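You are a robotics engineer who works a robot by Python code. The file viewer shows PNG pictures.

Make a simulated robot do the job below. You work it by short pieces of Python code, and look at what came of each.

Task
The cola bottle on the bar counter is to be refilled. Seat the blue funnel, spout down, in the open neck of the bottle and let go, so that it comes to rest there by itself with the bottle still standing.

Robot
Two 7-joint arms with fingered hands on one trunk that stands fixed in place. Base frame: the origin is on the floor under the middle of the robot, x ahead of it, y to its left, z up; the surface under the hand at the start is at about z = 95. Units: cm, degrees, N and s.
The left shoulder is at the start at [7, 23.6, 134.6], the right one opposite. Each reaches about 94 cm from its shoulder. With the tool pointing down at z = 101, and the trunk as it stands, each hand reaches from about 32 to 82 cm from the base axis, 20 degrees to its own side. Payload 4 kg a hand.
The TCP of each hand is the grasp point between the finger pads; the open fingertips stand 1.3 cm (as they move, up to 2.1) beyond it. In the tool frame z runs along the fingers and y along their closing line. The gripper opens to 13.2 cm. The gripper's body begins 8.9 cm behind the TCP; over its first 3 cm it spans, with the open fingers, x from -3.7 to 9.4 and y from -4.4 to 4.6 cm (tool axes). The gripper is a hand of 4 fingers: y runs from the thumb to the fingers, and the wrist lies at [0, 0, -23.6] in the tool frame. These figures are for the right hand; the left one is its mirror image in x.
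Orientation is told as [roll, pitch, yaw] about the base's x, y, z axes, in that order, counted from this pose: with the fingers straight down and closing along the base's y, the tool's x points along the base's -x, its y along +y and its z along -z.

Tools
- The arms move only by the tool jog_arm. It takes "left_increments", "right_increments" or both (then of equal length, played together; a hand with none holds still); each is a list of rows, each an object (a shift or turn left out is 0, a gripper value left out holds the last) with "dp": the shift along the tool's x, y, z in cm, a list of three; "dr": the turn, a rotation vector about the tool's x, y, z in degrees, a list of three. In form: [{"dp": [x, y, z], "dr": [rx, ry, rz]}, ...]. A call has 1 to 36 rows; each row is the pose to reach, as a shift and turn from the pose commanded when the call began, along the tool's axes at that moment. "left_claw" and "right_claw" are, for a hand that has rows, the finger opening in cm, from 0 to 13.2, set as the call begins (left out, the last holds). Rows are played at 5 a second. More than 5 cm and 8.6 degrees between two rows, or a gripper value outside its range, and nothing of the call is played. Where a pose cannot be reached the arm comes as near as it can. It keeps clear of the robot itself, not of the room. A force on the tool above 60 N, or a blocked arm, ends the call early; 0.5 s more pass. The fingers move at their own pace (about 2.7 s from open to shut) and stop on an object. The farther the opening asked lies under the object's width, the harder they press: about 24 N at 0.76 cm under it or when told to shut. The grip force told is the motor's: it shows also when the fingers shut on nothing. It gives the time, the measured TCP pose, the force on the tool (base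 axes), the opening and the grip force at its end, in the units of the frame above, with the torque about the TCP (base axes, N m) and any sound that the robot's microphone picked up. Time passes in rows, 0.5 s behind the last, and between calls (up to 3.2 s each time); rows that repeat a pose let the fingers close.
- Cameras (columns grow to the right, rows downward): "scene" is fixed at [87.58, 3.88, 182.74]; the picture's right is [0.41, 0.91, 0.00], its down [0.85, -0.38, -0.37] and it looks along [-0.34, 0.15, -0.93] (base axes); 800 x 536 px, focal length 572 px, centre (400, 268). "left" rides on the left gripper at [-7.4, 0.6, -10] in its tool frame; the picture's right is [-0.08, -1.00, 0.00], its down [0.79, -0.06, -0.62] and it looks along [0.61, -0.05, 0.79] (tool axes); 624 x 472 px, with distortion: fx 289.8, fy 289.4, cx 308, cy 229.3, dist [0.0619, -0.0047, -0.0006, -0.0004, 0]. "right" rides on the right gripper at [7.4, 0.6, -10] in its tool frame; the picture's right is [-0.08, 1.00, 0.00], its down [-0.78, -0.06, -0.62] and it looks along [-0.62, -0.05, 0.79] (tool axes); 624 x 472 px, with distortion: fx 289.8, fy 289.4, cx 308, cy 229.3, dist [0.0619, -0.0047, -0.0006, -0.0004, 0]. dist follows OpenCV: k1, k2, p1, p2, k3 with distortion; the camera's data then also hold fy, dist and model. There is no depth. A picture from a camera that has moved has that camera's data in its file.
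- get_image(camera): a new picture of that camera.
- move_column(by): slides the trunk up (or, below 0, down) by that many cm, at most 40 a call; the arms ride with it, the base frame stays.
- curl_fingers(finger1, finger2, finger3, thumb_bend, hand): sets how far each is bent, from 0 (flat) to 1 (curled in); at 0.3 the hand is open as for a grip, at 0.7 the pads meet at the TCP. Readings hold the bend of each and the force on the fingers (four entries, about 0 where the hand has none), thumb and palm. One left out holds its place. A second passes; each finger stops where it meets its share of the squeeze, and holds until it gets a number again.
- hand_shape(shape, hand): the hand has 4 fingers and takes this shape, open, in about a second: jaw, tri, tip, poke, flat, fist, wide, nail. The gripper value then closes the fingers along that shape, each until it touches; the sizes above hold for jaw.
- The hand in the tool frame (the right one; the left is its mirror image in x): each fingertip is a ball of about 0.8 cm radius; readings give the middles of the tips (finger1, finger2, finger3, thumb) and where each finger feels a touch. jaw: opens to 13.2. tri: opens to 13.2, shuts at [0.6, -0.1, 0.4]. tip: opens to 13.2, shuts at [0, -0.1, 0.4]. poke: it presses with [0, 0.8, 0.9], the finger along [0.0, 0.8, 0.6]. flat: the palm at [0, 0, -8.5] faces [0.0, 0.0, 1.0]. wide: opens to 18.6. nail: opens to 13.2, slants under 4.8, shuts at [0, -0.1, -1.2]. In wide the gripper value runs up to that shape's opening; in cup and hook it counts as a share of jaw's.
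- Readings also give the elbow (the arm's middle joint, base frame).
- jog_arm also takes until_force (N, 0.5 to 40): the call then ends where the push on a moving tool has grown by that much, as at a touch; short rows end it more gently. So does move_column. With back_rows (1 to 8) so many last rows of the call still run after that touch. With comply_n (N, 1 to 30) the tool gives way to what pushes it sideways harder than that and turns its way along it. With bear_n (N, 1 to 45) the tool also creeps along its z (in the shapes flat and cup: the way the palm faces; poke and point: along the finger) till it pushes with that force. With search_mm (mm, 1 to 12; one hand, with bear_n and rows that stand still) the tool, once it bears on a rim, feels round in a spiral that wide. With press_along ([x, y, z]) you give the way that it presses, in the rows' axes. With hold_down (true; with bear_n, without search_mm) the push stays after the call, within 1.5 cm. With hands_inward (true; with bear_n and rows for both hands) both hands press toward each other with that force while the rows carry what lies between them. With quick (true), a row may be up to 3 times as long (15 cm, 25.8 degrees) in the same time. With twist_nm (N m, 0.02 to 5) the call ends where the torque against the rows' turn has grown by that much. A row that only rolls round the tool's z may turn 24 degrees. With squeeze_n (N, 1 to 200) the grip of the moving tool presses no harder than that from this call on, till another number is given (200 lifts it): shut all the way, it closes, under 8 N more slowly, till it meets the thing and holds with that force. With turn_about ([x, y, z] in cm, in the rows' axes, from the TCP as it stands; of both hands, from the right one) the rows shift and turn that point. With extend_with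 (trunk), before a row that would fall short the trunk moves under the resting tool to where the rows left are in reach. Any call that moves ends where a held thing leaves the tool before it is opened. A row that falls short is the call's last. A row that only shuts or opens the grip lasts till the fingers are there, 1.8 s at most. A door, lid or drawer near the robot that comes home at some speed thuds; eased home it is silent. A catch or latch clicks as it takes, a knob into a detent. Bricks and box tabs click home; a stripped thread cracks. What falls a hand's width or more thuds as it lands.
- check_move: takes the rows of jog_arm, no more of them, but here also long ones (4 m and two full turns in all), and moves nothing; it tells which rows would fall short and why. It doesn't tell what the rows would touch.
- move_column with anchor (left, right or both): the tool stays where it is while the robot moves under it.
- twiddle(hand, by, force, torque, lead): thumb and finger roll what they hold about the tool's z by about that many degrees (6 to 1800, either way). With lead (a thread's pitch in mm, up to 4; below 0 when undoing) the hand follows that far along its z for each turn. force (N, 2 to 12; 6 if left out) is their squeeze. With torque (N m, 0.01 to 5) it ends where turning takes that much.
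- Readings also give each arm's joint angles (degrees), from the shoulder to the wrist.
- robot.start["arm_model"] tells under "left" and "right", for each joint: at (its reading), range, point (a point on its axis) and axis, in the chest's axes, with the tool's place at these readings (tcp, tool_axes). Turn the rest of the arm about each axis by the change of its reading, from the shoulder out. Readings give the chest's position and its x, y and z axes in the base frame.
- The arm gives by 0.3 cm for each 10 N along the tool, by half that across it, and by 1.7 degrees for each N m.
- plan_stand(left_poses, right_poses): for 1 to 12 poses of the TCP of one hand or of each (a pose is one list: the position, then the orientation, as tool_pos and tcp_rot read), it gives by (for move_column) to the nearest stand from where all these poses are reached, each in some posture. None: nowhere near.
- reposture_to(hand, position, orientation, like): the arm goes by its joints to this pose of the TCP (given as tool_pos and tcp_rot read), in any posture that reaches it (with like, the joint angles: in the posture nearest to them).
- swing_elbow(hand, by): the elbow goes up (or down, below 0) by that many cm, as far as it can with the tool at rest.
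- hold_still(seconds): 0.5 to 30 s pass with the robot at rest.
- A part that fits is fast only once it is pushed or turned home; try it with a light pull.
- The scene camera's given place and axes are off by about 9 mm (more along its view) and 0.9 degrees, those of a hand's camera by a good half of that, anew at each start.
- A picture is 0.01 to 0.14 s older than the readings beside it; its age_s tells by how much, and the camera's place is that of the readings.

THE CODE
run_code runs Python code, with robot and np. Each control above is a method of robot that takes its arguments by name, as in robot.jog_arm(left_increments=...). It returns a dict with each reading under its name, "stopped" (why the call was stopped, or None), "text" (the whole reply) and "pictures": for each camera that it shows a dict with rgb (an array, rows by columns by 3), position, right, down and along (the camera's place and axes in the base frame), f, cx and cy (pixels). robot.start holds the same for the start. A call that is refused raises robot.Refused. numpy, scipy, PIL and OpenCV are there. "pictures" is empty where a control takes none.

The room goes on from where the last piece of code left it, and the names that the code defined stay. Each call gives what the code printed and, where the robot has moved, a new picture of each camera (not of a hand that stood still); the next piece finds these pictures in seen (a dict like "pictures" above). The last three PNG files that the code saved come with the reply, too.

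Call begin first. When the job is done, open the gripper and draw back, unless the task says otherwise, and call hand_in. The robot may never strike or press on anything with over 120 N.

Request:
begin()

```text
The code runs in /workdir/runs/start0.
t: 0.0
left_tool_pos: [44.0, 28.79, 126.72]
left_tcp_rot: [0.0, 0.1, 0.0]
left_ft_force: [1.0, 0.4, 0.4]
left_moment: [0.03, -0.01, 0.0]
left_opening: 13.14
left_gripper_force: 0.1
left_shape: jaw
left_bend: [0.3, 0.3, 0.3, 0.3]
left_finger forces: [0.0, 0.0, 0.1, 0.0, 0.1, 0.0]
left_fingertips: [[-2.34, 7.36, 0.52], [0.01, 7.45, 0.45], [2.35, 7.38, 0.55], [0.08, -7.64, 0.44]]
left_joint angles: [-14.8, 143.0, 31.5, 117.9, -65.6, 46.2, -119.1]
left_elbow: [17.11, 43.03, 161.9]
right_tool_pos: [55.38, -8.36, 113.81]
right_tcp_rot: [-0.1, 0.2, 0.0]
right_ft_force: [-0.5, -0.3, -0.2]
right_moment: [0.01, 0.0, 0.01]
right_opening: 13.18
right_gripper_force: 0.0
right_shape: jaw
right_bend: [0.3, 0.3, 0.3, 0.3]
right_finger forces: [0.1, 0.0, 0.0, 0.0, 0.0, 0.0]
right_fingertips: [[2.25, 7.4, 0.49], [-0.05, 7.4, 0.51], [-2.28, 7.37, 0.46], [0.05, -7.55, 0.32]]
right_joint angles: [112.2, 19.2, -104.0, 89.8, -83.7, 20.8, 69.2]
right_elbow: [38.72, -32.32, 146.74]
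trunk travel left (down, up): [-82.5, 11.5]
chest position: [0.52, 0.12, 134.56]
chest axes: [[1.0, 0.0, -0.0034], [0.0, 1.0, -0.0007], [0.0034, 0.0007, 1.0]]
at 0 s; pictures: scene, right, left
```

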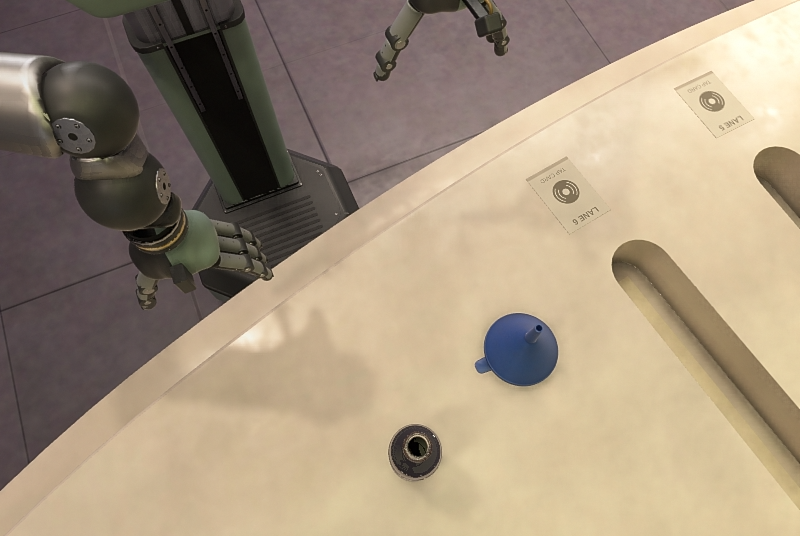

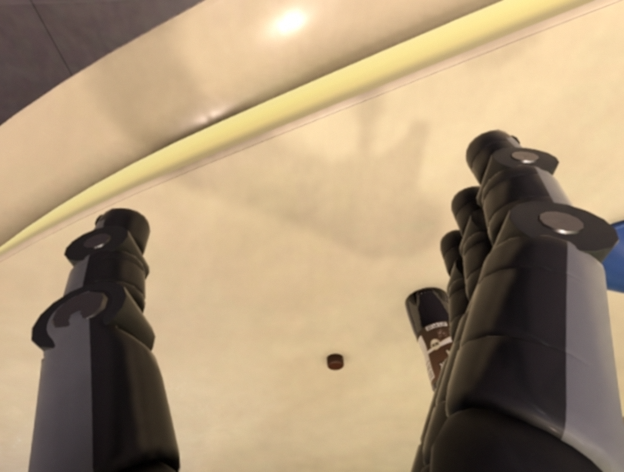

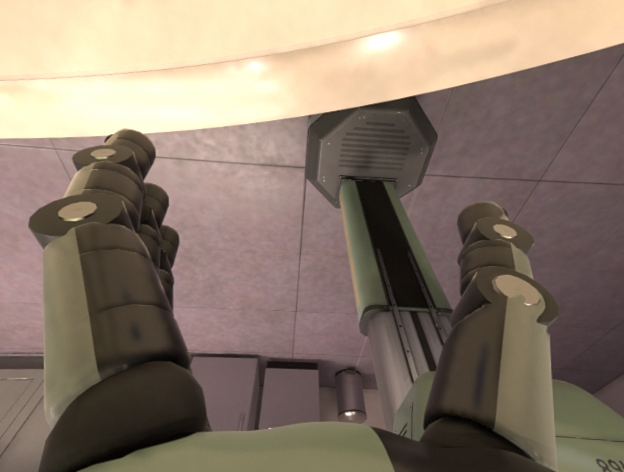

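```python
from PIL import Image
import numpy as np, cv2
st=robot.start
print(st.keys())
print(st['arm_model'])
for k,p in st['pictures'].items():
    print(k,{a:b for a,b in p.items() if a!='rgb'})
im=Image.fromarray(st['pictures']['scene']['rgb'])
im.crop((360,290,600,500)).resize((1200,1050),Image.LANCZOS).save('a.png')
```

```text
dict_keys(['stopped', 'text', 't', 'left_tool_pos', 'left_tcp_rot', 'left_ft_force', 'left_moment', 'left_opening', 'left_gripper_force', 'left_shape', 'left_bend', 'left_finger forces', 'left_fingertips', 'left_joint angles', 'left_elbow', 'right_tool_pos', 'right_tcp_rot', 'right_ft_force', 'right_moment', 'right_opening', 'right_gripper_force', 'right_shape', 'right_bend', 'right_finger forces', 'right_fingertips', 'right_joint angles', 'right_elbow', 'trunk travel left (down, up)', 'chest position', 'chest axes', 'pictures', 'arm_model'])
{'left': {'at': [-14.77, 143.05, 31.52, 117.86, -65.55, 46.23, -119.05], 'range': [[-66.0, 170.0], [-23.0, 147.0], [-147.0, 147.0], [2.0, 144.0], [-84.0, 84.0], [-115.0, 115.0], [-172.0, 172.0]], 'point': [[6.54, 16.13, 0.06], [6.54, 23.45, 0.07], [8.64, 29.71, 8.13], [16.36, 43.0, 27.23], [38.01, 25.84, 21.59], [43.0, 28.6, 16.19], [43.03, 28.6, 10.69]], 'axis': [[0.0, -1.0, -0.0007], [0.9678, 0.0002, -0.2516], [-0.2011, -0.6006, -0.7739], [0.3771, 0.6817, -0.627], [-0.6002, -0.3357, -0.726], [-0.4861, 0.8739, -0.0022], [-0.0059, -0.0007, 1.0]], 'slides': [False, False, False, False, False, False, False], 'tcp': [43.13, 28.62, -7.44], 'tool_axes': [[-1.0, -0.0005, -0.0059], [-0.0005, 1.0, 0.0007], [0.0059, 0.0007, -1.0]]}, 'right': {'at': [112.22, 19.2, -103.99, 89.79, -83.71, 20.81, 69.19], 'range': [[-66.0, 170.0], [-23.0, 147.0], [-147.0, 147.0], [2.0, 144.0], [-84.0, 84.0], [-115.0, 115.0], [-172.0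, 172.0]], 'point': [[6.54, -16.33, 0.04], [6.54, -23.65, 0.03], [15.64, -27.08, 3.78], [38.08, -32.21, 12.21], [51.76, -7.61, 10.55], [54.41, -8.6, 3.23], [54.44, -8.6, -2.27]], 'axis': [[0.0, -1.0, -0.0007], [0.3812, 0.0007, -0.9245], [0.873, -0.3291, 0.3598], [-0.2965, 0.2276, 0.9275], [0.8716, -0.3325, 0.3602], [0.3556, 0.9346, 0.0024], [0.0057, 0.0004, -1.0]], 'slides': [False, False, False, False, False, False, False], 'tcp': [54.54, -8.59, -20.41], 'tool_axes': [[-1.0, 0.0004, -0.0057], [0.0004, 1.0, 0.0004], [0.0057, 0.0004, -1.0]]}}
scene {'position': array([ 87.58,   3.88, 182.74]), 'right': array([0.4057, 0.914 , 0.    ]), 'down': array([ 0.8502, -0.3774, -0.3669]), 'along': array([-0.3353,  0.1489, -0.9303]), 'f': 572.4, 'cx': 400.0, 'cy': 268.0, 'age_s': 0.033}
right {'position': array([ 47.89,  -7.78, 123.99]), 'right': array([ 0.076 ,  0.9971, -0.0014]), 'down': array([ 0.7858, -0.0591,  0.6156]), 'along': array([ 0.6137, -0.0479, -0.788 ]), 'f': 289.8, 'cx': 308.0, 'cy': 229.3, 'fy': 289.4, 'dist': array([ 0.0619, -0.0047, -0.0006, -0.0004,  0.    ]), 'model': 'radial', 'age_s': 0.035}
left {'position': array([ 51.42,  29.38, 136.74]), 'right': array([ 7.77e-02, -9.97e-01,  5.00e-04]), 'down': array([-0.7839, -0.0607,  0.618 ]), 'along': array([-0.6161, -0.0484, -0.7861]), 'f': 289.8, 'cx': 308.0, 'cy': 229.3, 'fy': 289.4, 'dist': array([ 0.0619, -0.0047, -0.0006, -0.0004,  0.    ]), 'model': 'radial', 'age_s': 0.034}
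at 0 s; pictures: a.png
```

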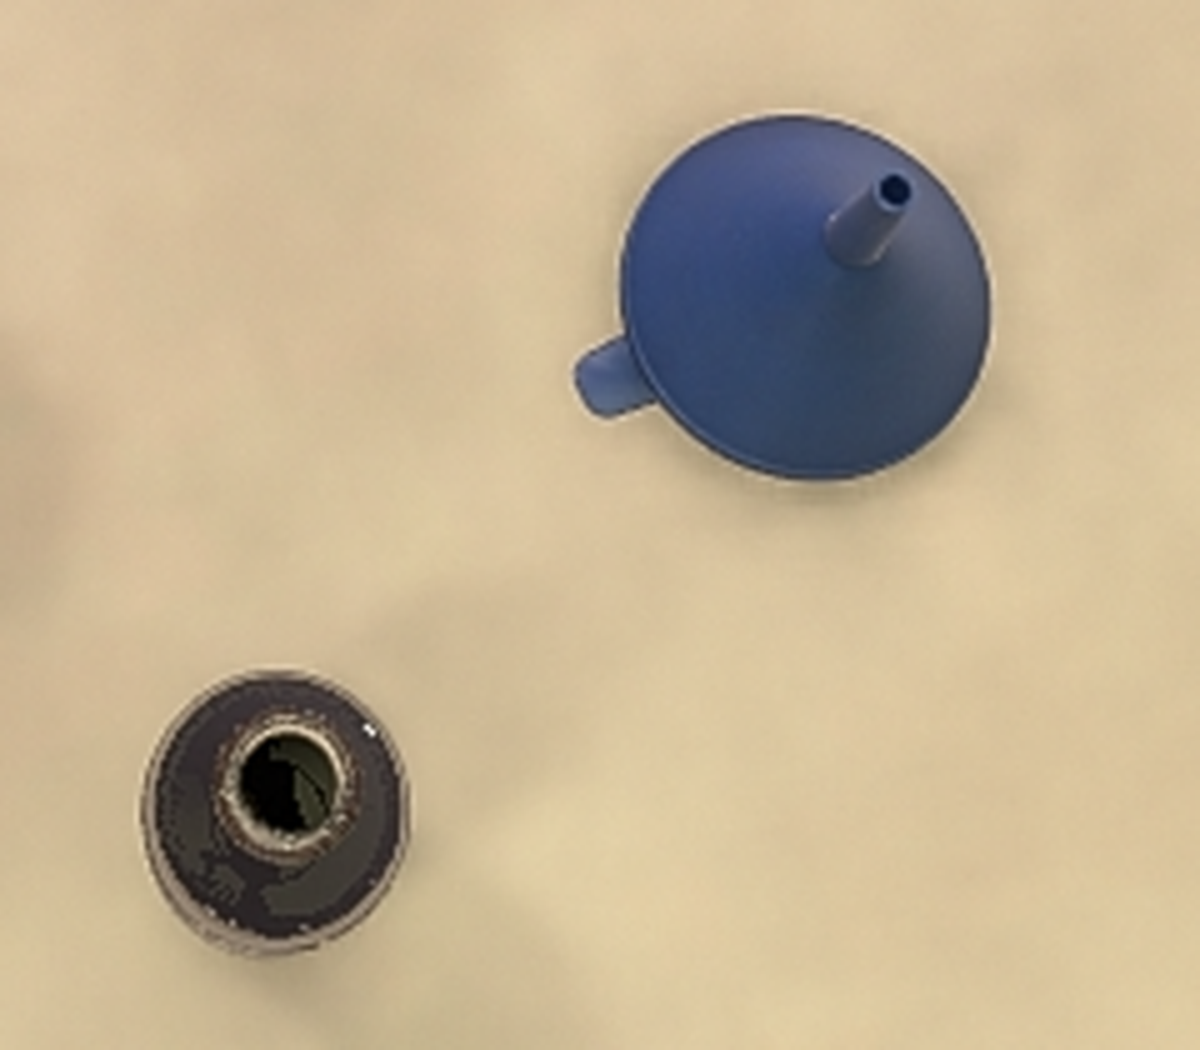

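```python
from scipy.spatial.transform import Rotation as Rot
def ray(p,u,v):
    if 'dist' in p:
        K=np.array([[p['f'],0,p['cx']],[0,p['fy'],p['cy']],[0,0,1]])
        xy=cv2.undistortPoints(np.array([[[u,v]]],float),K,np.array(p['dist']))[0,0]
    else: xy=((u-p['cx'])/p['f'],(v-p['cy'])/p['f'])
    d=xy[0]*np.array(p['right'])+xy[1]*np.array(p['down'])+np.array(p['along'])
    return np.array(p['position']),d/np.linalg.norm(d)
def onz(p,u,v,z):
    o,d=ray(p,u,v); return o+d*(z-o[2])/d[2]
def proj(p,X):
    X=np.atleast_2d(X)-np.array(p['position'])
    c=np.stack([X@p['right'],X@p['down'],X@p['along']],1)
    K=np.array([[p['f'],0,p['cx']],[0,p.get('fy',p['f']),p['cy']],[0,0,1]])
    return cv2.projectPoints(c,np.zeros(3),np.zeros(3),K,np.array(p.get('dist',np.zeros(5))))[0][:,0]
def tri(obs):
    A=np.zeros((3,3));b=np.zeros(3)
    for p,u,v in obs:
        o,d=ray(p,u,v);M=np.eye(3)-np.outer(d,d);A+=M;b+=M@o
    X=np.linalg.solve(A,b)
    return X,[np.round(proj(p,X)[0]-[u,v],1) for p,u,v in obs]
S0=st['pictures']['scene'];R0=st['pictures']['right']
np.set_printoptions(precision=2,suppress=True)
def c(u,v): return 360+u/5-0.5,290+v/5-0.5
for n,(u,v) in dict(l=(620,290),r=(992,305),t=(800,113),b=(815,482),tab=(585,385)).items():
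    print(n,onz(S0,*c(u,v),95))
for z in (100,102,104,106,108,110): print(z,onz(S0,*c(893,190),z),onz(S0,*c(853,240),z))
for z in (95,110,115,120): print(z,onz(S0,*c(288,782),z),onz(S0,*c(140,812),z),onz(S0,*c(412,812),z))
print(onz(R0,427,297,95),onz(R0,335,363,95))
```

```text
l [73.45 24.43 95.  ]
r [78.58 34.81 95.  ]
t [70.64 32.31 95.  ]
b [81.18 27.15 95.  ]
tab [75.68 22.08 95.  ]
100 [ 74.85  32.09 100.  ] [ 75.71  30.26 100.  ]
102 [ 75.15  31.41 102.  ] [ 76.    29.62 102.  ]
104 [ 75.46  30.73 104.  ] [ 76.28  28.99 104.  ]
106 [ 75.77  30.04 106.  ] [ 76.57  28.35 106.  ]
108 [ 76.08  29.36 108.  ] [ 76.86  27.71 108.  ]
110 [ 76.39  28.68 110.  ] [ 77.14  27.07 110.  ]
95 [82.63  8.83 95.  ] [81.64  4.52 95.  ] [84.86 11.79 95.  ]
110 [ 83.47   7.98 110.  ] [ 82.65   4.41 110.  ] [ 85.33  10.44 110.  ]
115 [ 83.76   7.7  115.  ] [ 82.99   4.38 115.  ] [ 85.48   9.99 115.  ]
120 [ 84.04   7.42 120.  ] [ 83.33   4.34 120.  ] [ 85.64   9.54 120.  ]
[84.95  7.6  95.  ] [103.87  -6.81  95.  ]
at 0 s; pictures: none, as the robot has not moved
```

```python
B0=np.diag([-1.,1,-1])
def R_of(rpy): return Rot.from_euler('xyz',rpy,degrees=True).as_matrix()@B0
def rpy_of(R): return Rot.from_matrix(R@B0.T).as_euler('xyz',degrees=True)
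last=dict(st)
def upd(r):
    global last
    last={**last,**r}; return r
def pose(h): return np.array(last[h+'_tool_pos'],float),R_of(last[h+'_tcp_rot'])
AM=st['arm_model']
def fk(h,q,chest=None,pts=False):
    m=AM[h];R=np.eye(3);t=np.zeros(3);P=[]
    for i in range(7):
        a=np.array(m['axis'][i]);p=np.array(m['point'][i])
        P.append(R@p+t)
        Ri=Rot.from_rotvec(a/np.linalg.norm(a)*np.radians(q[i]-m['at'][i])).as_matrix()
        t=R@(p-Ri@p)+t;R=R@Ri
    C=np.array(last['chest axes']).T;c0=np.array(last['chest position'] if chest is None else chest)
    X=C@(R@np.array(m['tcp'])+t)+c0; RR=C@R@np.array(m['tool_axes']).T
    if pts: return X,RR,np.array([C@p+c0 for p in P])
    return X,RR
from scipy.optimize import least_squares
def ik(h,X,R,q0,chest=None,w=0.003):
    rg=np.array(AM[h]['range']);q0=np.clip(q0,rg[:,0]+2.1,rg[:,1]-2.1)
    def f(q):
        x,r=fk(h,q,chest)
        return np.r_[x-X,Rot.from_matrix(r@R.T).as_rotvec()*30,w*(q-q0)]
    s=least_squares(f,q0,bounds=(rg[:,0]+2,rg[:,1]-2))
    return s.x,np.linalg.norm(s.fun[:6])
print(fk('left',last['left_joint angles']),pose('left'))
def Rdir(zdir,camup,h):
    z=np.array(zdir,float);z/=np.linalg.norm(z)
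    cu=np.array(camup,float);cu-=z*(cu@z);cu/=np.linalg.norm(cu)
    x=-cu if h=='left' else cu
    return np.stack([x,np.cross(z,x),z],1)
rng=np.random.default_rng(0)
for name,X,R in [('pick',[76,29.6,104],Rdir([1,0,0],[0,0,1],'left')),('place',[84,7.5,120],Rdir([1,-.3,0],[0,0,-1],'left'))]:
    print(name)
    for k in range(10):
        rg=np.array(AM['left']['range'])
        q,e=ik('left',np.array(X),R,rng.uniform(rg[:,0],rg[:,1]) if k else np.array(last['left_joint angles']))
        if e<0.2: print(q.round(0),round(e,2),fk('left',q,pts=True)[2][3])
```

```text
(array([ 43.59,  28.77, 126.91]), array([[-1., -0.,  0.],
       [-0.,  1.,  0.],
       [-0.,  0., -1.]])) (array([ 44.  ,  28.79, 126.72]), array([[-1.,  0., -0.],
       [ 0.,  1.,  0.],
       [ 0.,  0., -1.]]))
pick
[ 12.  20. -13.  88.   9.  -9. 110.] 0.01 [ 16.79  34.57 102.96]
[ 22. -21.  42.  86. -33. -17.  65.] 0.01 [ 21.51  13.08 104.64]
place
[  33.  -21.   13.   83.  -17.  -29. -107.] 0.0 [ 27.49  11.79 108.9 ]
[ 65.  31. -80.  83.  18. -29. -23.] 0.0 [ 35.72  39.07 122.16]
[  85.   31. -110.   82.   24.  -35.   -2.] 0.01 [ 38.15  38.9  130.76]
[ 34.   3. -17.  83.  -5. -25. -76.] 0.0 [ 29.2   24.72 107.67]
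at 0 s; pictures: none, as the robot has not moved
```

```python
Rp=Rdir([1,0,0],[0,0,1],'left')
print(rpy_of(Rp))
q,e=ik('left',np.array([62,30,122.]),Rp,np.array([10,35,-25,110,10,-20,125.]))
print(q,e,fk('left',q,pts=True)[2])
r=upd(robot.reposture_to(hand='left',position=[62,30,122],orientation=[0,-90,0],like=[float(a) for a in q]))
print(r['text'])
```

```text
solution.py:74: UserWarning: Gimbal lock detected. Setting third angle to zero since it is not possible to uniquely determine all angles.
[  0. -90.   0.]
[ -0.83  44.21 -10.62 132.12  14.8  -40.57 124.36] 0.0010442625234582481 [[  7.06  16.25 134.59]
 [  7.06  23.57 134.59]
 [  6.96  30.83 127.12]
 [  9.78  47.38 109.25]
 [ 32.4   32.87 117.79]
 [ 38.37  29.99 122.  ]
 [ 43.87  29.99 122.01]]
t: 6.7
left_tool_pos: [61.94, 29.91, 122.0]
left_tcp_rot: [-29.1, -89.9, 28.9]
left_ft_force: [-1.1, -0.4, 0.6]
left_moment: [0.0, 0.01, -0.02]
left_opening: 13.15
left_gripper_force: 0.0
left_shape: jaw
left_bend: [0.3, 0.3, 0.3, 0.3]
left_finger forces: [0.1, 0.1, 0.0, 0.0, 0.1, 0.0]
left_fingertips: [[-2.34, 7.36, 0.52], [0.01, 7.45, 0.45], [2.35, 7.38, 0.55], [0.08, -7.64, 0.44]]
left_joint angles: [-65.4, 123.0, 17.3, 130.3, 75.4, -51.1, 149.1]
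left_elbow: [26.21, 52.24, 140.66]
right_tool_pos: [55.34, -8.34, 113.82]
right_tcp_rot: [-0.1, 0.2, 0.0]
right_ft_force: [0.0, -0.7, 0.1]
right_moment: [-0.01, -0.01, 0.02]
right_opening: 13.18
right_gripper_force: 0.0
right_shape: jaw
right_bend: [0.3, 0.3, 0.3, 0.3]
right_finger forces: [0.1, 0.0, 0.0, 0.0, 0.1, 0.1]
right_fingertips: [[2.25, 7.4, 0.49], [-0.05, 7.4, 0.51], [-2.28, 7.37, 0.46], [0.05, -7.55, 0.32]]
right_joint angles: [111.8, 19.3, -104.1, 90.0, -83.4, 20.4, 69.4]
right_elbow: [38.38, -32.23, 146.81]
trunk travel left (down, up): [-82.5, 11.5]
chest position: [0.41, 0.18, 135.01]
chest axes: [[1.0, 0.0, -0.0035], [0.0, 1.0, -0.0011], [0.0035, 0.0011, 1.0]]
at 7 s; pictures: scene, left
```

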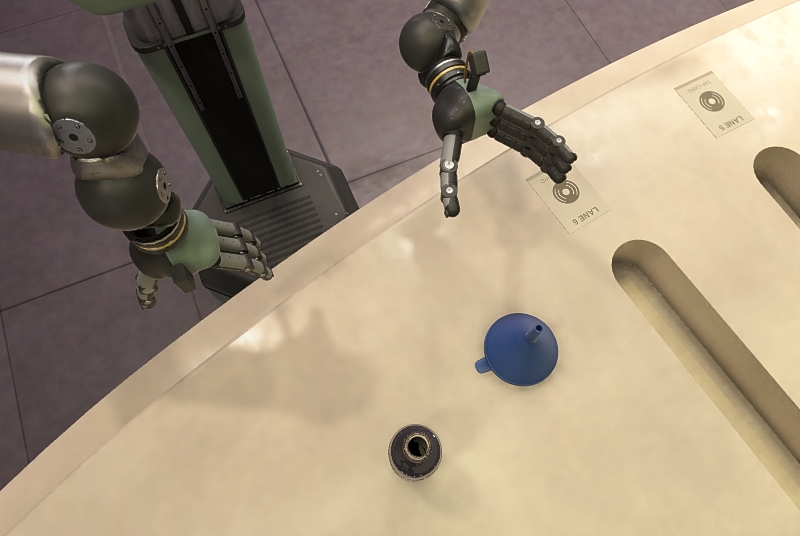

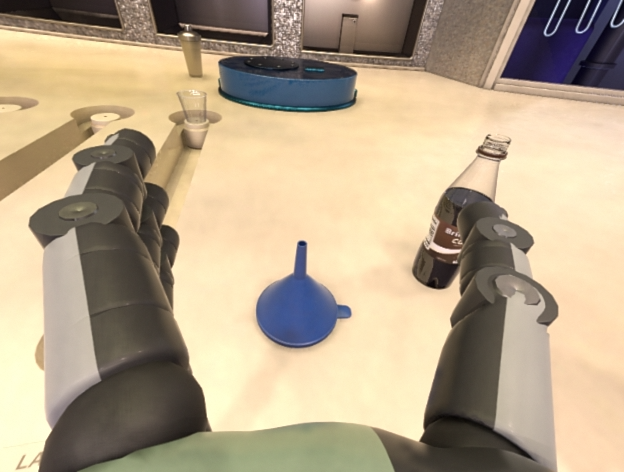

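```python
L1=seen['left'];S1=seen['scene']
def crop(p,box,s,name):
    Image.fromarray(p['rgb']).crop(box).resize(((box[2]-box[0])*s,(box[3]-box[1])*s),Image.BICUBIC).save(name)
crop(L1,(240,225,370,360),8,'a.png')
crop(L1,(400,120,530,300),6,'b.png')
print({a:b for a,b in L1.items() if a!='rgb'})
```

```text
{'position': array([ 51.91,  30.55, 129.26]), 'right': array([-0.01, -1.  ,  0.08]), 'down': array([-0.62, -0.06, -0.78]), 'along': array([ 0.79, -0.05, -0.62]), 'f': 289.8, 'cx': 308.0, 'cy': 229.3, 'fy': 289.4, 'dist': array([ 0.06, -0.  , -0.  , -0.  ,  0.  ]), 'model': 'radial', 'age_s': 0.033}
at 7 s; pictures: a.png, b.png
```

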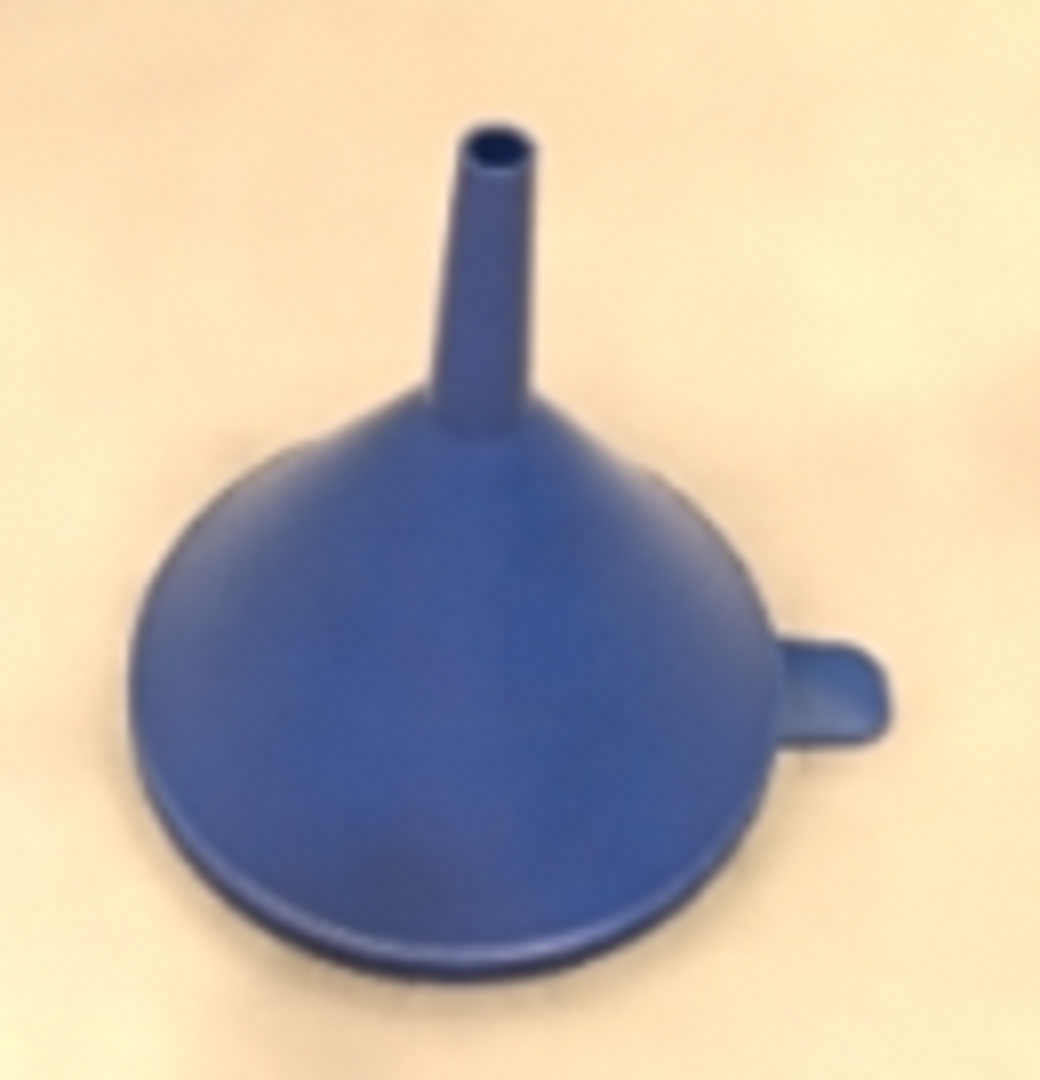

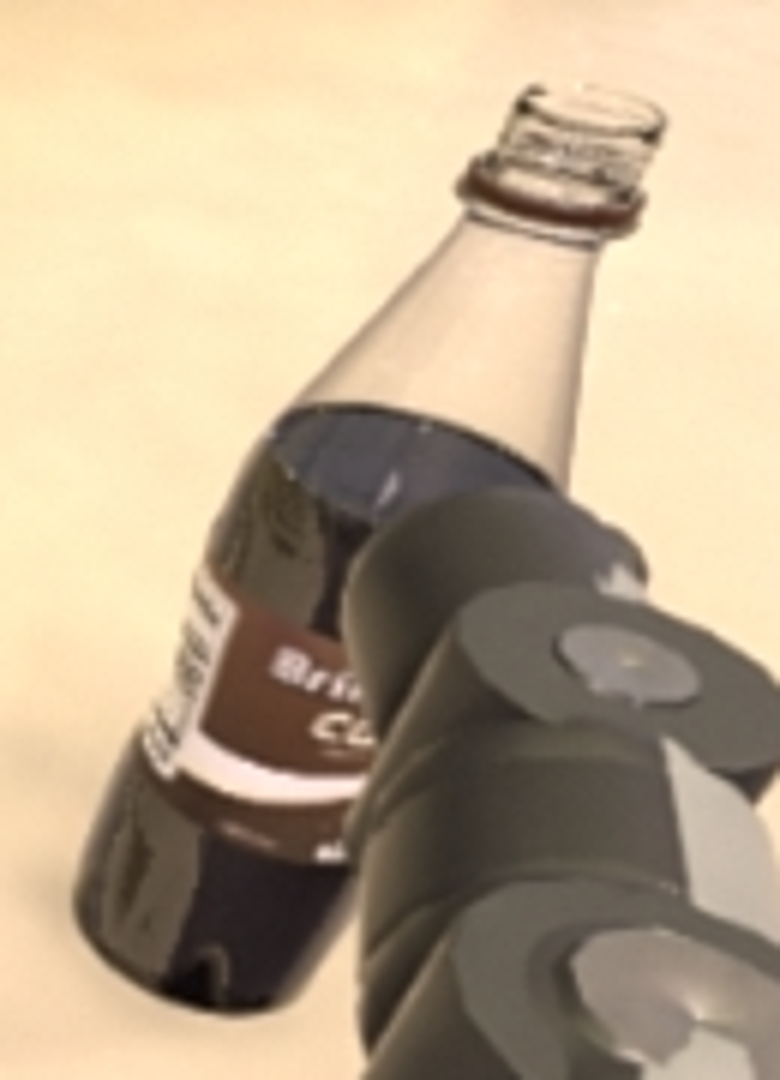

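```python
def cc(box,s,u,v): return box[0]+u/s-0.5,box[1]+v/s-0.5
tipL=cc((240,225),8,497,148);junL=cc((240,225),8,481,405);neckL=cc((400,120),6,593,112)
print('tip',tri([(S0,*c(893,190)),(L1,*tipL)]))
print('junction',tri([(S0,*c(855,238)),(L1,*junL)]))
print('neck',tri([(S0,*c(288,782)),(L1,*neckL)]))
for n,uv in dict(l=(130,690),r=(780,700),b=(455,983),tab=(890,700)).items(): print(n,onz(L1,*cc((240,225),8,*uv),95))
for sh in ('tri','tip'):
    r=upd(robot.hand_shape(shape=sh,hand='left'));print(sh,r['left_fingertips'],r['left_bend'])
    r=upd(robot.jog_arm(left_increments=[{}]*10,left_claw=1.4));print(sh,r['left_fingertips'],r['left_bend'],r['left_opening'])
    Image.fromarray(robot.get_image(camera='left')['pictures']['left']['rgb']).save(sh+'.png')
```

```text
tip (array([ 76.13,  29.39, 108.22]), [array([ 0.8, -0.1]), array([0.8, 0.4])])
junction (array([ 76.13,  29.37, 103.1 ]), [array([0.1, 0. ]), array([0.1, 0. ])])
neck (array([ 84.15,   7.82, 118.31]), [array([3.4, 0.7]), array([3.6, 0.9])])
l [76.65 34.97 95.  ]
r [77.   23.61 95.  ]
b [71.51 29.21 95.  ]
tab [77.11 21.64 95.  ]
tri [[-2.34, 7.36, 0.52], [0.01, 7.45, 0.45], [2.31, 9.9, -0.86], [0.11, -7.52, 0.26]] [0.3, 0.3, 0.05, 0.29]
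tri [[-2.33, 1.45, 0.5], [-0.02, 1.46, 0.5], [2.28, 10.21, -1.26], [-0.03, -1.72, 0.24]] [0.66, 0.66, 0.01, 0.66] 1.37
tip [[-2.31, 9.43, -0.59], [0.0, 7.29, 0.56], [2.28, 10.21, -1.26], [0.0, -7.31, 0.49]] [0.1, 0.31, 0.01, 0.31]
tip [[-2.28, 10.27, -1.14], [0.1, 1.49, 0.46], [2.28, 10.21, -1.26], [-0.05, -1.51, 0.42]] [0.01, 0.66, 0.01, 0.66] 1.26
at 17 s; pictures: scene, left, tri.png, tip.png
```

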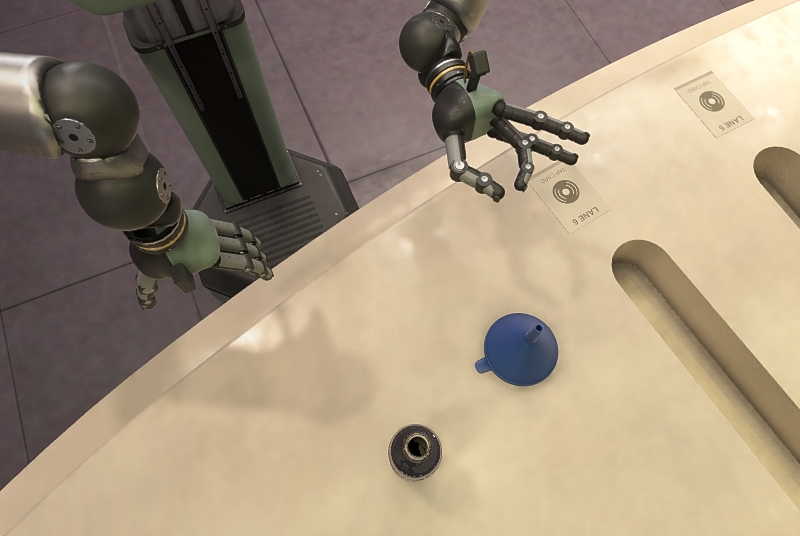

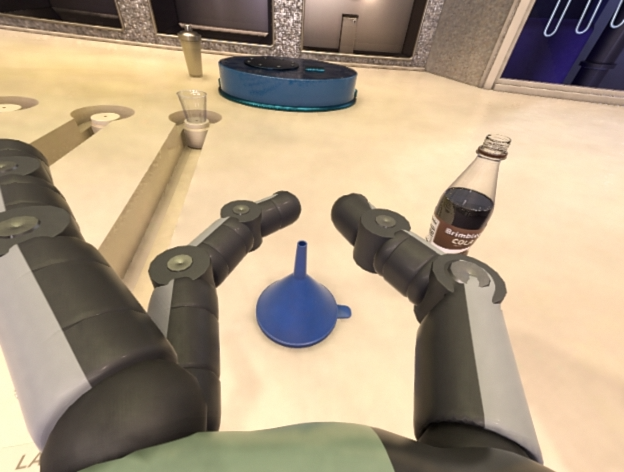

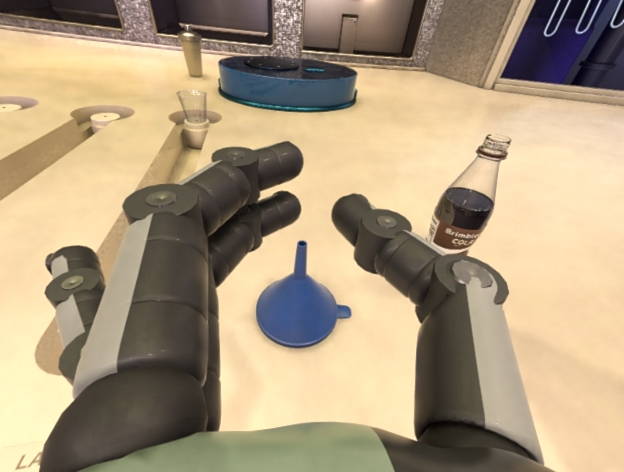

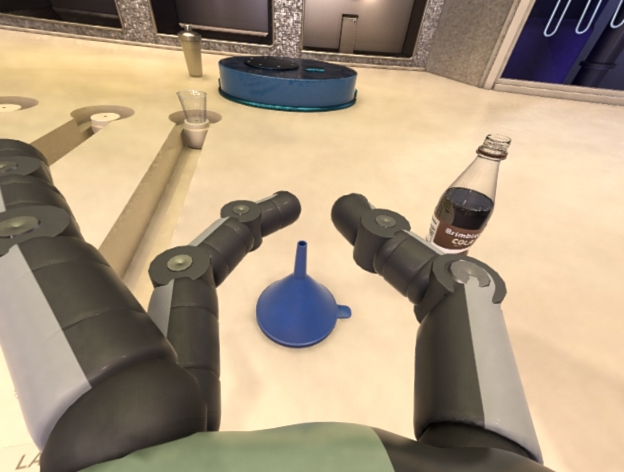

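```python
def ortho(p,z,xr=(35,65),yr=(-25,45),s=8):
    xs=np.arange(xr[1],xr[0],-1/s);ys=np.arange(yr[1],yr[0],-1/s)
    X,Y=np.meshgrid(xs,ys,indexing='ij')
    uv=proj(p,np.stack([X.ravel(),Y.ravel(),np.full(X.size,z)],1)).reshape(*X.shape,2).astype(np.float32)
    return cv2.remap(p['rgb'],uv[...,0],uv[...,1],cv2.INTER_LINEAR)
L0=st['pictures']['left']
Image.fromarray(np.vstack([np.hstack([ortho(p,z) for z in (95,99)]) for p in (S0,R0,L0)])).save('a.png')
crop(S0,(180,150,420,380),4,'b.png')
```

```text
at 17 s; pictures: a.png, b.png
```

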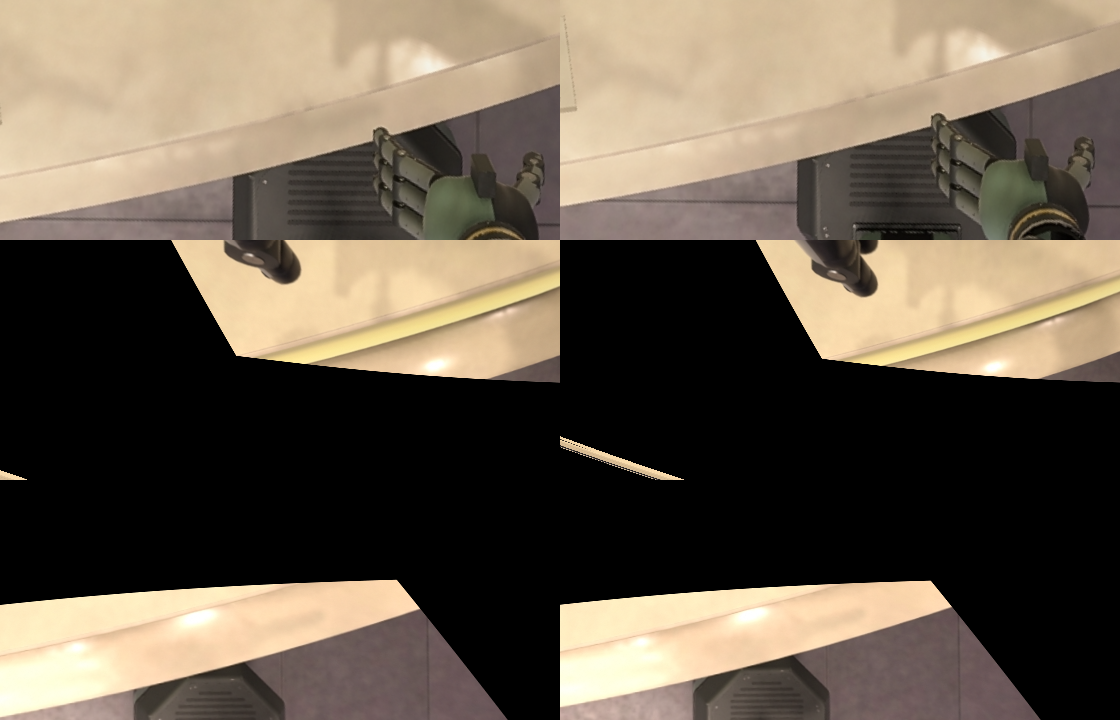

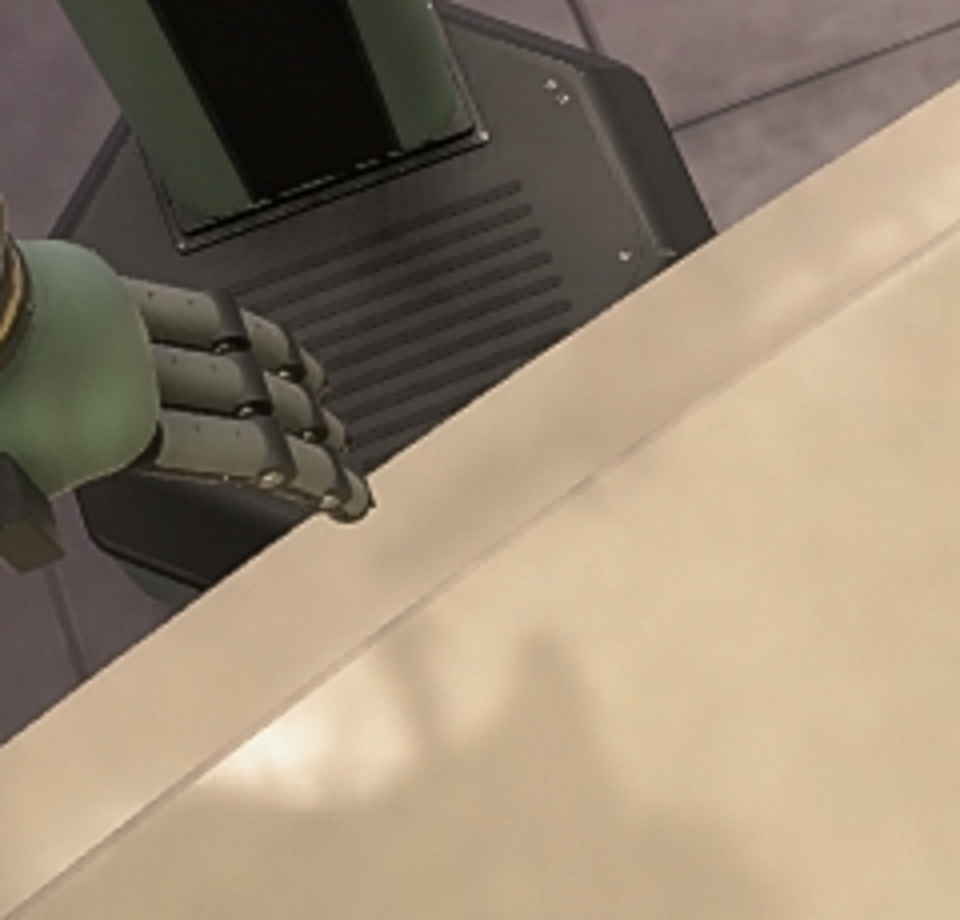

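```python
import warnings; warnings.filterwarnings('ignore')
def rows_to(h,X=None,R=None,step=1.5,ang=5,hold=0):
    p,R0_=pose(h)
    X=p if X is None else np.array(X,float); R=R0_ if R is None else R
    dp=R0_.T@(X-p);dr=Rot.from_matrix(R0_.T@R).as_rotvec(degrees=True)
    n=int(max(1,np.ceil(np.linalg.norm(dp)/step),np.ceil(np.linalg.norm(dr)/ang)))
    n=min(n,36-hold)
    rows=[{'dp':[float(a) for a in dp*k/n],'dr':[float(a) for a in dr*k/n]} for k in range(1,n+1)]
    return rows+[rows[-1]]*hold
def show(h='left'):
    print('t',last['t'],'stop',last['stopped'],'pos',last[h+'_tool_pos'],'z',pose(h)[1][:,2],'x',pose(h)[1][:,0],'F',last[h+'_ft_force'],'open',last[h+'_opening'],'grip',last[h+'_gripper_force'])
    print('  q',last[h+'_joint angles'],'elbow',last[h+'_elbow'],'ff',last[h+'_finger forces'],'tips',last[h+'_fingertips'])
    for l in last['text'].split('\n'):
        if any(w in l.lower() for w in ('sound','touch','short','heard')): print('  >>',l)
def go(h,X=None,R=None,step=1.5,ang=5,hold=0,claw=None,**kw):
    a={h+'_increments':rows_to(h,X,R,step,ang,hold)}
    if claw is not None:a[h+'_claw']=claw
    r=upd(robot.jog_arm(**a,**kw));show(h);return r
print(robot.check_move(left_increments=rows_to('left',[66,29.4,106],Rp))['text'])
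r=go('left',[66,29.4,108],Rp,claw=6.0)
```

```text
left hand would fall short: row 3, 4, 5, 6, 7, 8, 9, 10, 11, 12 (row 3: joint 1, 5 at its end (1 is at the shoulder); short by 1.6 cm and 1.0 degrees; another posture of the arm reaches the last pose; with extend_with the robot looks for a place from which the rows are in reach)
left fingertips at the last pose, as now bent (base frame): [[64.8, 39.8, 108.3], [66.5, 31.0, 106.0], [64.8, 39.7, 103.7], [66.5, 27.9, 106.0]]
t 18.3 stop None pos [62.72, 29.95, 119.96] z [ 1. -0. -0.] x [-0. -0. -1.] F [-1.1, 0.4, 0.1] open 4.56 grip 0.0
  q [-66.3, 131.6, 11.0, 126.6, 84.4, -52.9, 151.3] elbow [29.78, 48.95, 141.38] ff [0.0, 0.0, 0.0, 0.0, 0.0, 0.0] tips [[-2.28, 10.27, -1.14], [-0.03, 3.15, 0.61], [2.28, 10.21, -1.26], [0.02, -3.35, 0.44]]
  >> left hand out of reach, approached as far as the arm can: row 2 (row 2: joint 1, 5 at its end (1 is at the shoulder); short by 0.7 cm and 0.0 degrees)
at 18 s; pictures: scene, left
```

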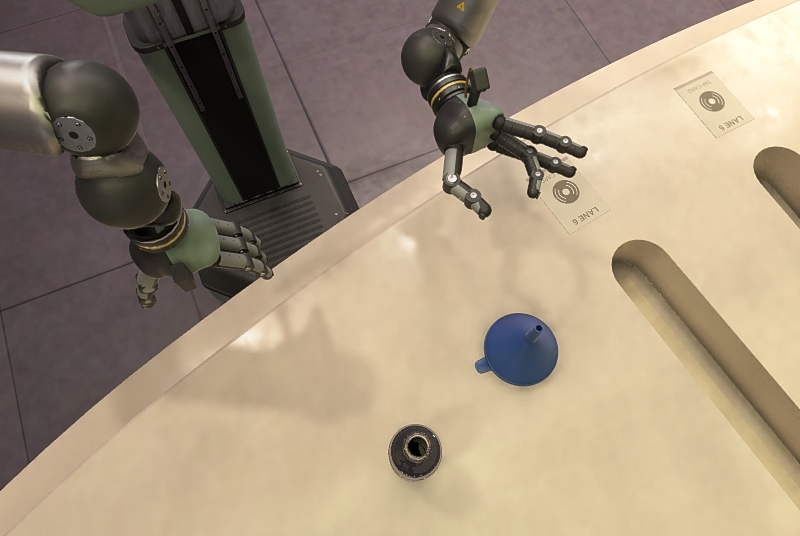

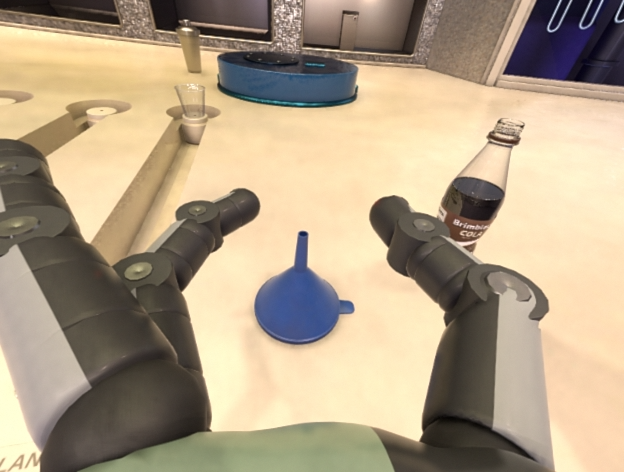

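```python
r=upd(robot.swing_elbow(hand='left',by=-25));show()
print(r['text'][:300])
print(robot.check_move(left_increments=rows_to('left',[66,29.4,106],Rp))['text'])
```

```text
t 18.9 stop None pos [62.74, 29.94, 119.93] z [ 1. -0. -0.] x [-0. -0. -1.] F [0.6, -0.7, -0.7] open 5.93 grip 0.0
  q [-66.4, 131.6, 11.1, 126.5, 84.3, -53.0, 151.3] elbow [29.78, 48.95, 141.38] ff [0.0, 0.0, 0.0, 0.1, 0.1, 0.0] tips [[-2.28, 10.27, -1.14], [0.04, 3.8, 0.46], [2.28, 10.21, -1.26], [-0.05, -3.99, 0.42]]
t: 18.9
left_tool_pos: [62.74, 29.94, 119.93]
left_tcp_rot: [-49.4, -89.9, 49.3]
left_ft_force: [0.6, -0.7, -0.7]
left_moment: [0.01, 0.0, -0.03]
left_opening: 5.93
left_gripper_force: 0.0
left_shape: tip
left_bend: [0.01, 0.52, 0.01, 0.52]
left_finger forces: [0.0, 0.0, 0.0, 0.1, 0.1, 0.0]
left_fin
left hand would fall short: row 1, 2, 3, 4, 5, 6, 7, 8, 9, 10 (row 1: joint 1, 5 at its end (1 is at the shoulder); short by 0.8 cm and 0.0 degrees; another posture of the arm reaches the last pose; with extend_with the robot looks for a place from which the rows are in reach)
left fingertips at the last pose, as now bent (base frame): [[64.7, 39.8, 108.3], [66.4, 33.3, 106.0], [64.7, 39.7, 103.7], [66.3, 25.5, 105.9]]
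at 19 s; pictures: scene, left
```

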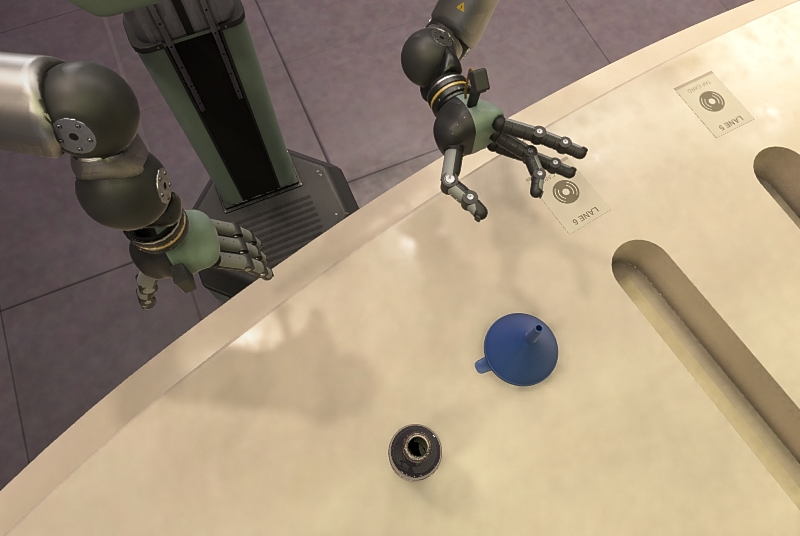

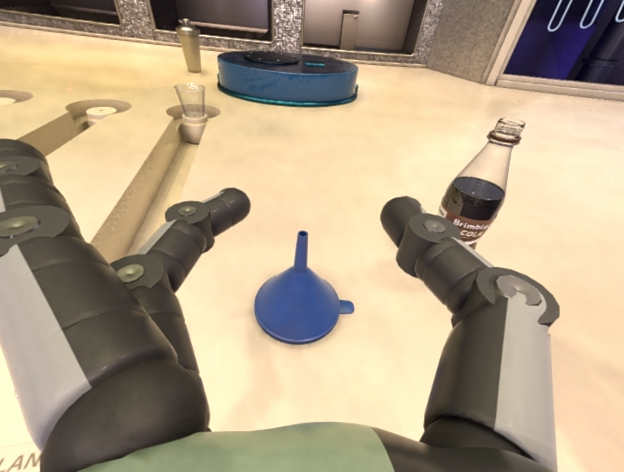

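```python
print(r['text'])
qc=np.array(last['left_joint angles'])
for X in ([62,30,122],[66,30,120],[70,32,124]):
  for q0 in ([12,20,-13,88,9,-9,110],[10,35,-25,110,10,-20,125.],[20,50,-45,110,30,-20,140.],[0,70,-20,120,50,-40,140]):
    q,e=ik('left',np.array(X,float),Rp,np.array(q0,float))
    path=np.array([fk('left',qc+(q-qc)*s)[0] for s in np.linspace(0,1,11)])
    print(X,q.round(0),round(e,2),'elbow',fk('left',q,pts=True)[2][3],'path min',path.min(0),'max',path.max(0))
```

```text
t: 18.9
left_tool_pos: [62.74, 29.94, 119.93]
left_tcp_rot: [-49.4, -89.9, 49.3]
left_ft_force: [0.6, -0.7, -0.7]
left_moment: [0.01, 0.0, -0.03]
left_opening: 5.93
left_gripper_force: 0.0
left_shape: tip
left_bend: [0.01, 0.52, 0.01, 0.52]
left_finger forces: [0.0, 0.0, 0.0, 0.1, 0.1, 0.0]
left_fingertips: [[-2.28, 10.27, -1.14], [0.04, 3.8, 0.46], [2.28, 10.21, -1.26], [-0.05, -3.99, 0.42]]
left_joint angles: [-66.4, 131.6, 11.1, 126.5, 84.3, -53.0, 151.3]
left_elbow: [29.78, 48.95, 141.38]
left hand out of reach, approached as far as the arm can: row 1
right_tool_pos: [55.38, -8.23, 113.71]
right_tcp_rot: [-0.1, 0.2, 0.0]
right_ft_force: [-0.7, 0.2, 0.2]
right_moment: [0.03, 0.0, 0.0]
right_opening: 13.18
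right_gripper_force: 0.1
right_shape: jaw
right_bend: [0.3, 0.3, 0.3, 0.3]
right_finger forces: [0.1, 0.0, 0.1, 0.1, 0.1, 0.0]
right_fingertips: [[2.25, 7.4, 0.49], [-0.05, 7.4, 0.51], [-2.28, 7.37, 0.46], [0.05, -7.55, 0.32]]
right_joint angles: [112.0, 19.2, -104.0, 90.0, -83.6, 20.6, 69.4]
right_elbow: [38.68, -32.39, 146.92]
trunk travel left (down, up): [-83.0, 11.0]
chest position: [0.5, 0.08, 134.83]
chest axes: [[1.0, 0.0, -0.0036], [0.0, 1.0, -0.0011], [0.0036, 0.0011, 1.0]]
[62, 30, 122] [ -3.  30.  -1. 132.   3. -40. 118.] 0.0 elbow [  8.76  40.72 104.55] path min [ 57.49  29.81 118.24] max [ 62.35  48.26 123.23]
[62, 30, 122] [ -1.  44. -11. 132.  15. -40. 124.] 0.0 elbow [  9.65  47.29 109.45] path min [ 57.98  29.81 119.19] max [ 62.35  47.11 123.54]
[62, 30, 122] [ 15.  66. -40. 131.  35. -42. 134.] 0.0 elbow [ 13.61  54.46 120.13] path min [ 57.88  29.81 120.23] max [ 62.35  47.62 124.96]
[62, 30, 122] [  9.  62. -31. 132.  31. -42. 132.] 0.0 elbow [ 12.56  53.41 117.73] path min [ 58.1   29.81 120.23] max [ 62.35  47.02 124.51]
[66, 30, 120] [  2.  28.  -4. 124.   3. -36. 116.] 0.0 elbow [ 11.47  39.57 104.2 ] path min [ 58.42  29.81 116.42] max [ 66.    51.24 124.02]
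[66, 30, 120] [  5.  42. -15. 124.  15. -36. 124.] 0.0 elbow [ 12.39  46.01 108.73] path min [ 58.92  29.81 117.45] max [ 66.    50.13 124.27]
[66, 30, 120] [ 19.  60. -41. 123.  31. -39. 135.] 0.0 elbow [ 15.59  52.64 117.65] path min [ 58.79  29.81 118.69] max [ 66.    50.49 125.31]
[66, 30, 120] [ 15.  57. -33. 123.  27. -38. 133.] 0.0 elbow [ 14.74  51.55 115.56] path min [ 58.98  29.81 118.54] max [ 66.    50.08 124.99]
[70, 32, 124] [ 12.  30.  -2. 118.  -5. -39. 123.] 0.0 elbow [ 16.46  40.58 105.92] path min [ 60.18  29.81 120.16] max [ 70.    53.08 126.38]
[70, 32, 124] [ 14.  43. -13. 118.   4. -39. 132.] 0.0 elbow [ 16.41  46.79 110.61] path min [ 60.78  29.81 120.23] max [ 70.    51.65 126.37]
[70, 32, 124] [ 27.  61. -37. 118.  17. -40. 145.] 0.0 elbow [ 17.73  52.89 119.35] path min [ 60.76  29.81 120.23] max [ 70.    51.43 127.  ]
[70, 32, 124] [ 22.  57. -30. 118.  14. -39. 142.] 0.0 elbow [ 17.28  51.76 117.12] path min [ 60.91  29.81 120.23] max [ 70.    51.19 126.76]
at 19 s; pictures: none, as the robot has not moved
```

```python
r=upd(robot.reposture_to(hand='left',position=[62,30,122],orientation=[0,-90,0],like=[9,62,-31,132,31,-42,132]));show()
print(robot.check_move(left_increments=rows_to('left',[66,29.4,106],Rp))['text'])
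```

```text
t 20.0 stop None pos [62.07, 29.98, 121.92] z [ 1. -0. -0.] x [-0. -0. -1.] F [1.0, 0.0, 0.2] open 5.92 grip 0.0
  q [-66.4, 122.6, 18.5, 130.0, 75.1, -51.0, 148.8] elbow [26.32, 52.38, 139.96] ff [0.1, 0.1, 0.1, 0.1, 0.0, 0.0] tips [[-2.28, 10.27, -1.14], [0.04, 3.8, 0.46], [2.28, 10.21, -1.26], [-0.05, -3.99, 0.42]]
left hand would fall short: row 2, 3, 4, 5, 6, 7, 8, 9, 10, 11 (row 2: joint 1, 5 at its end (1 is at the shoulder); short by 0.8 cm and 0.0 degrees; another posture of the arm reaches the last pose; with extend_with the robot looks for a place from which the rows are in reach)
left fingertips at the last pose, as now bent (base frame): [[64.7, 39.7, 108.4], [66.5, 33.2, 106.1], [64.7, 39.6, 103.8], [66.4, 25.4, 106.1]]
at 20 s; pictures: scene, left
```

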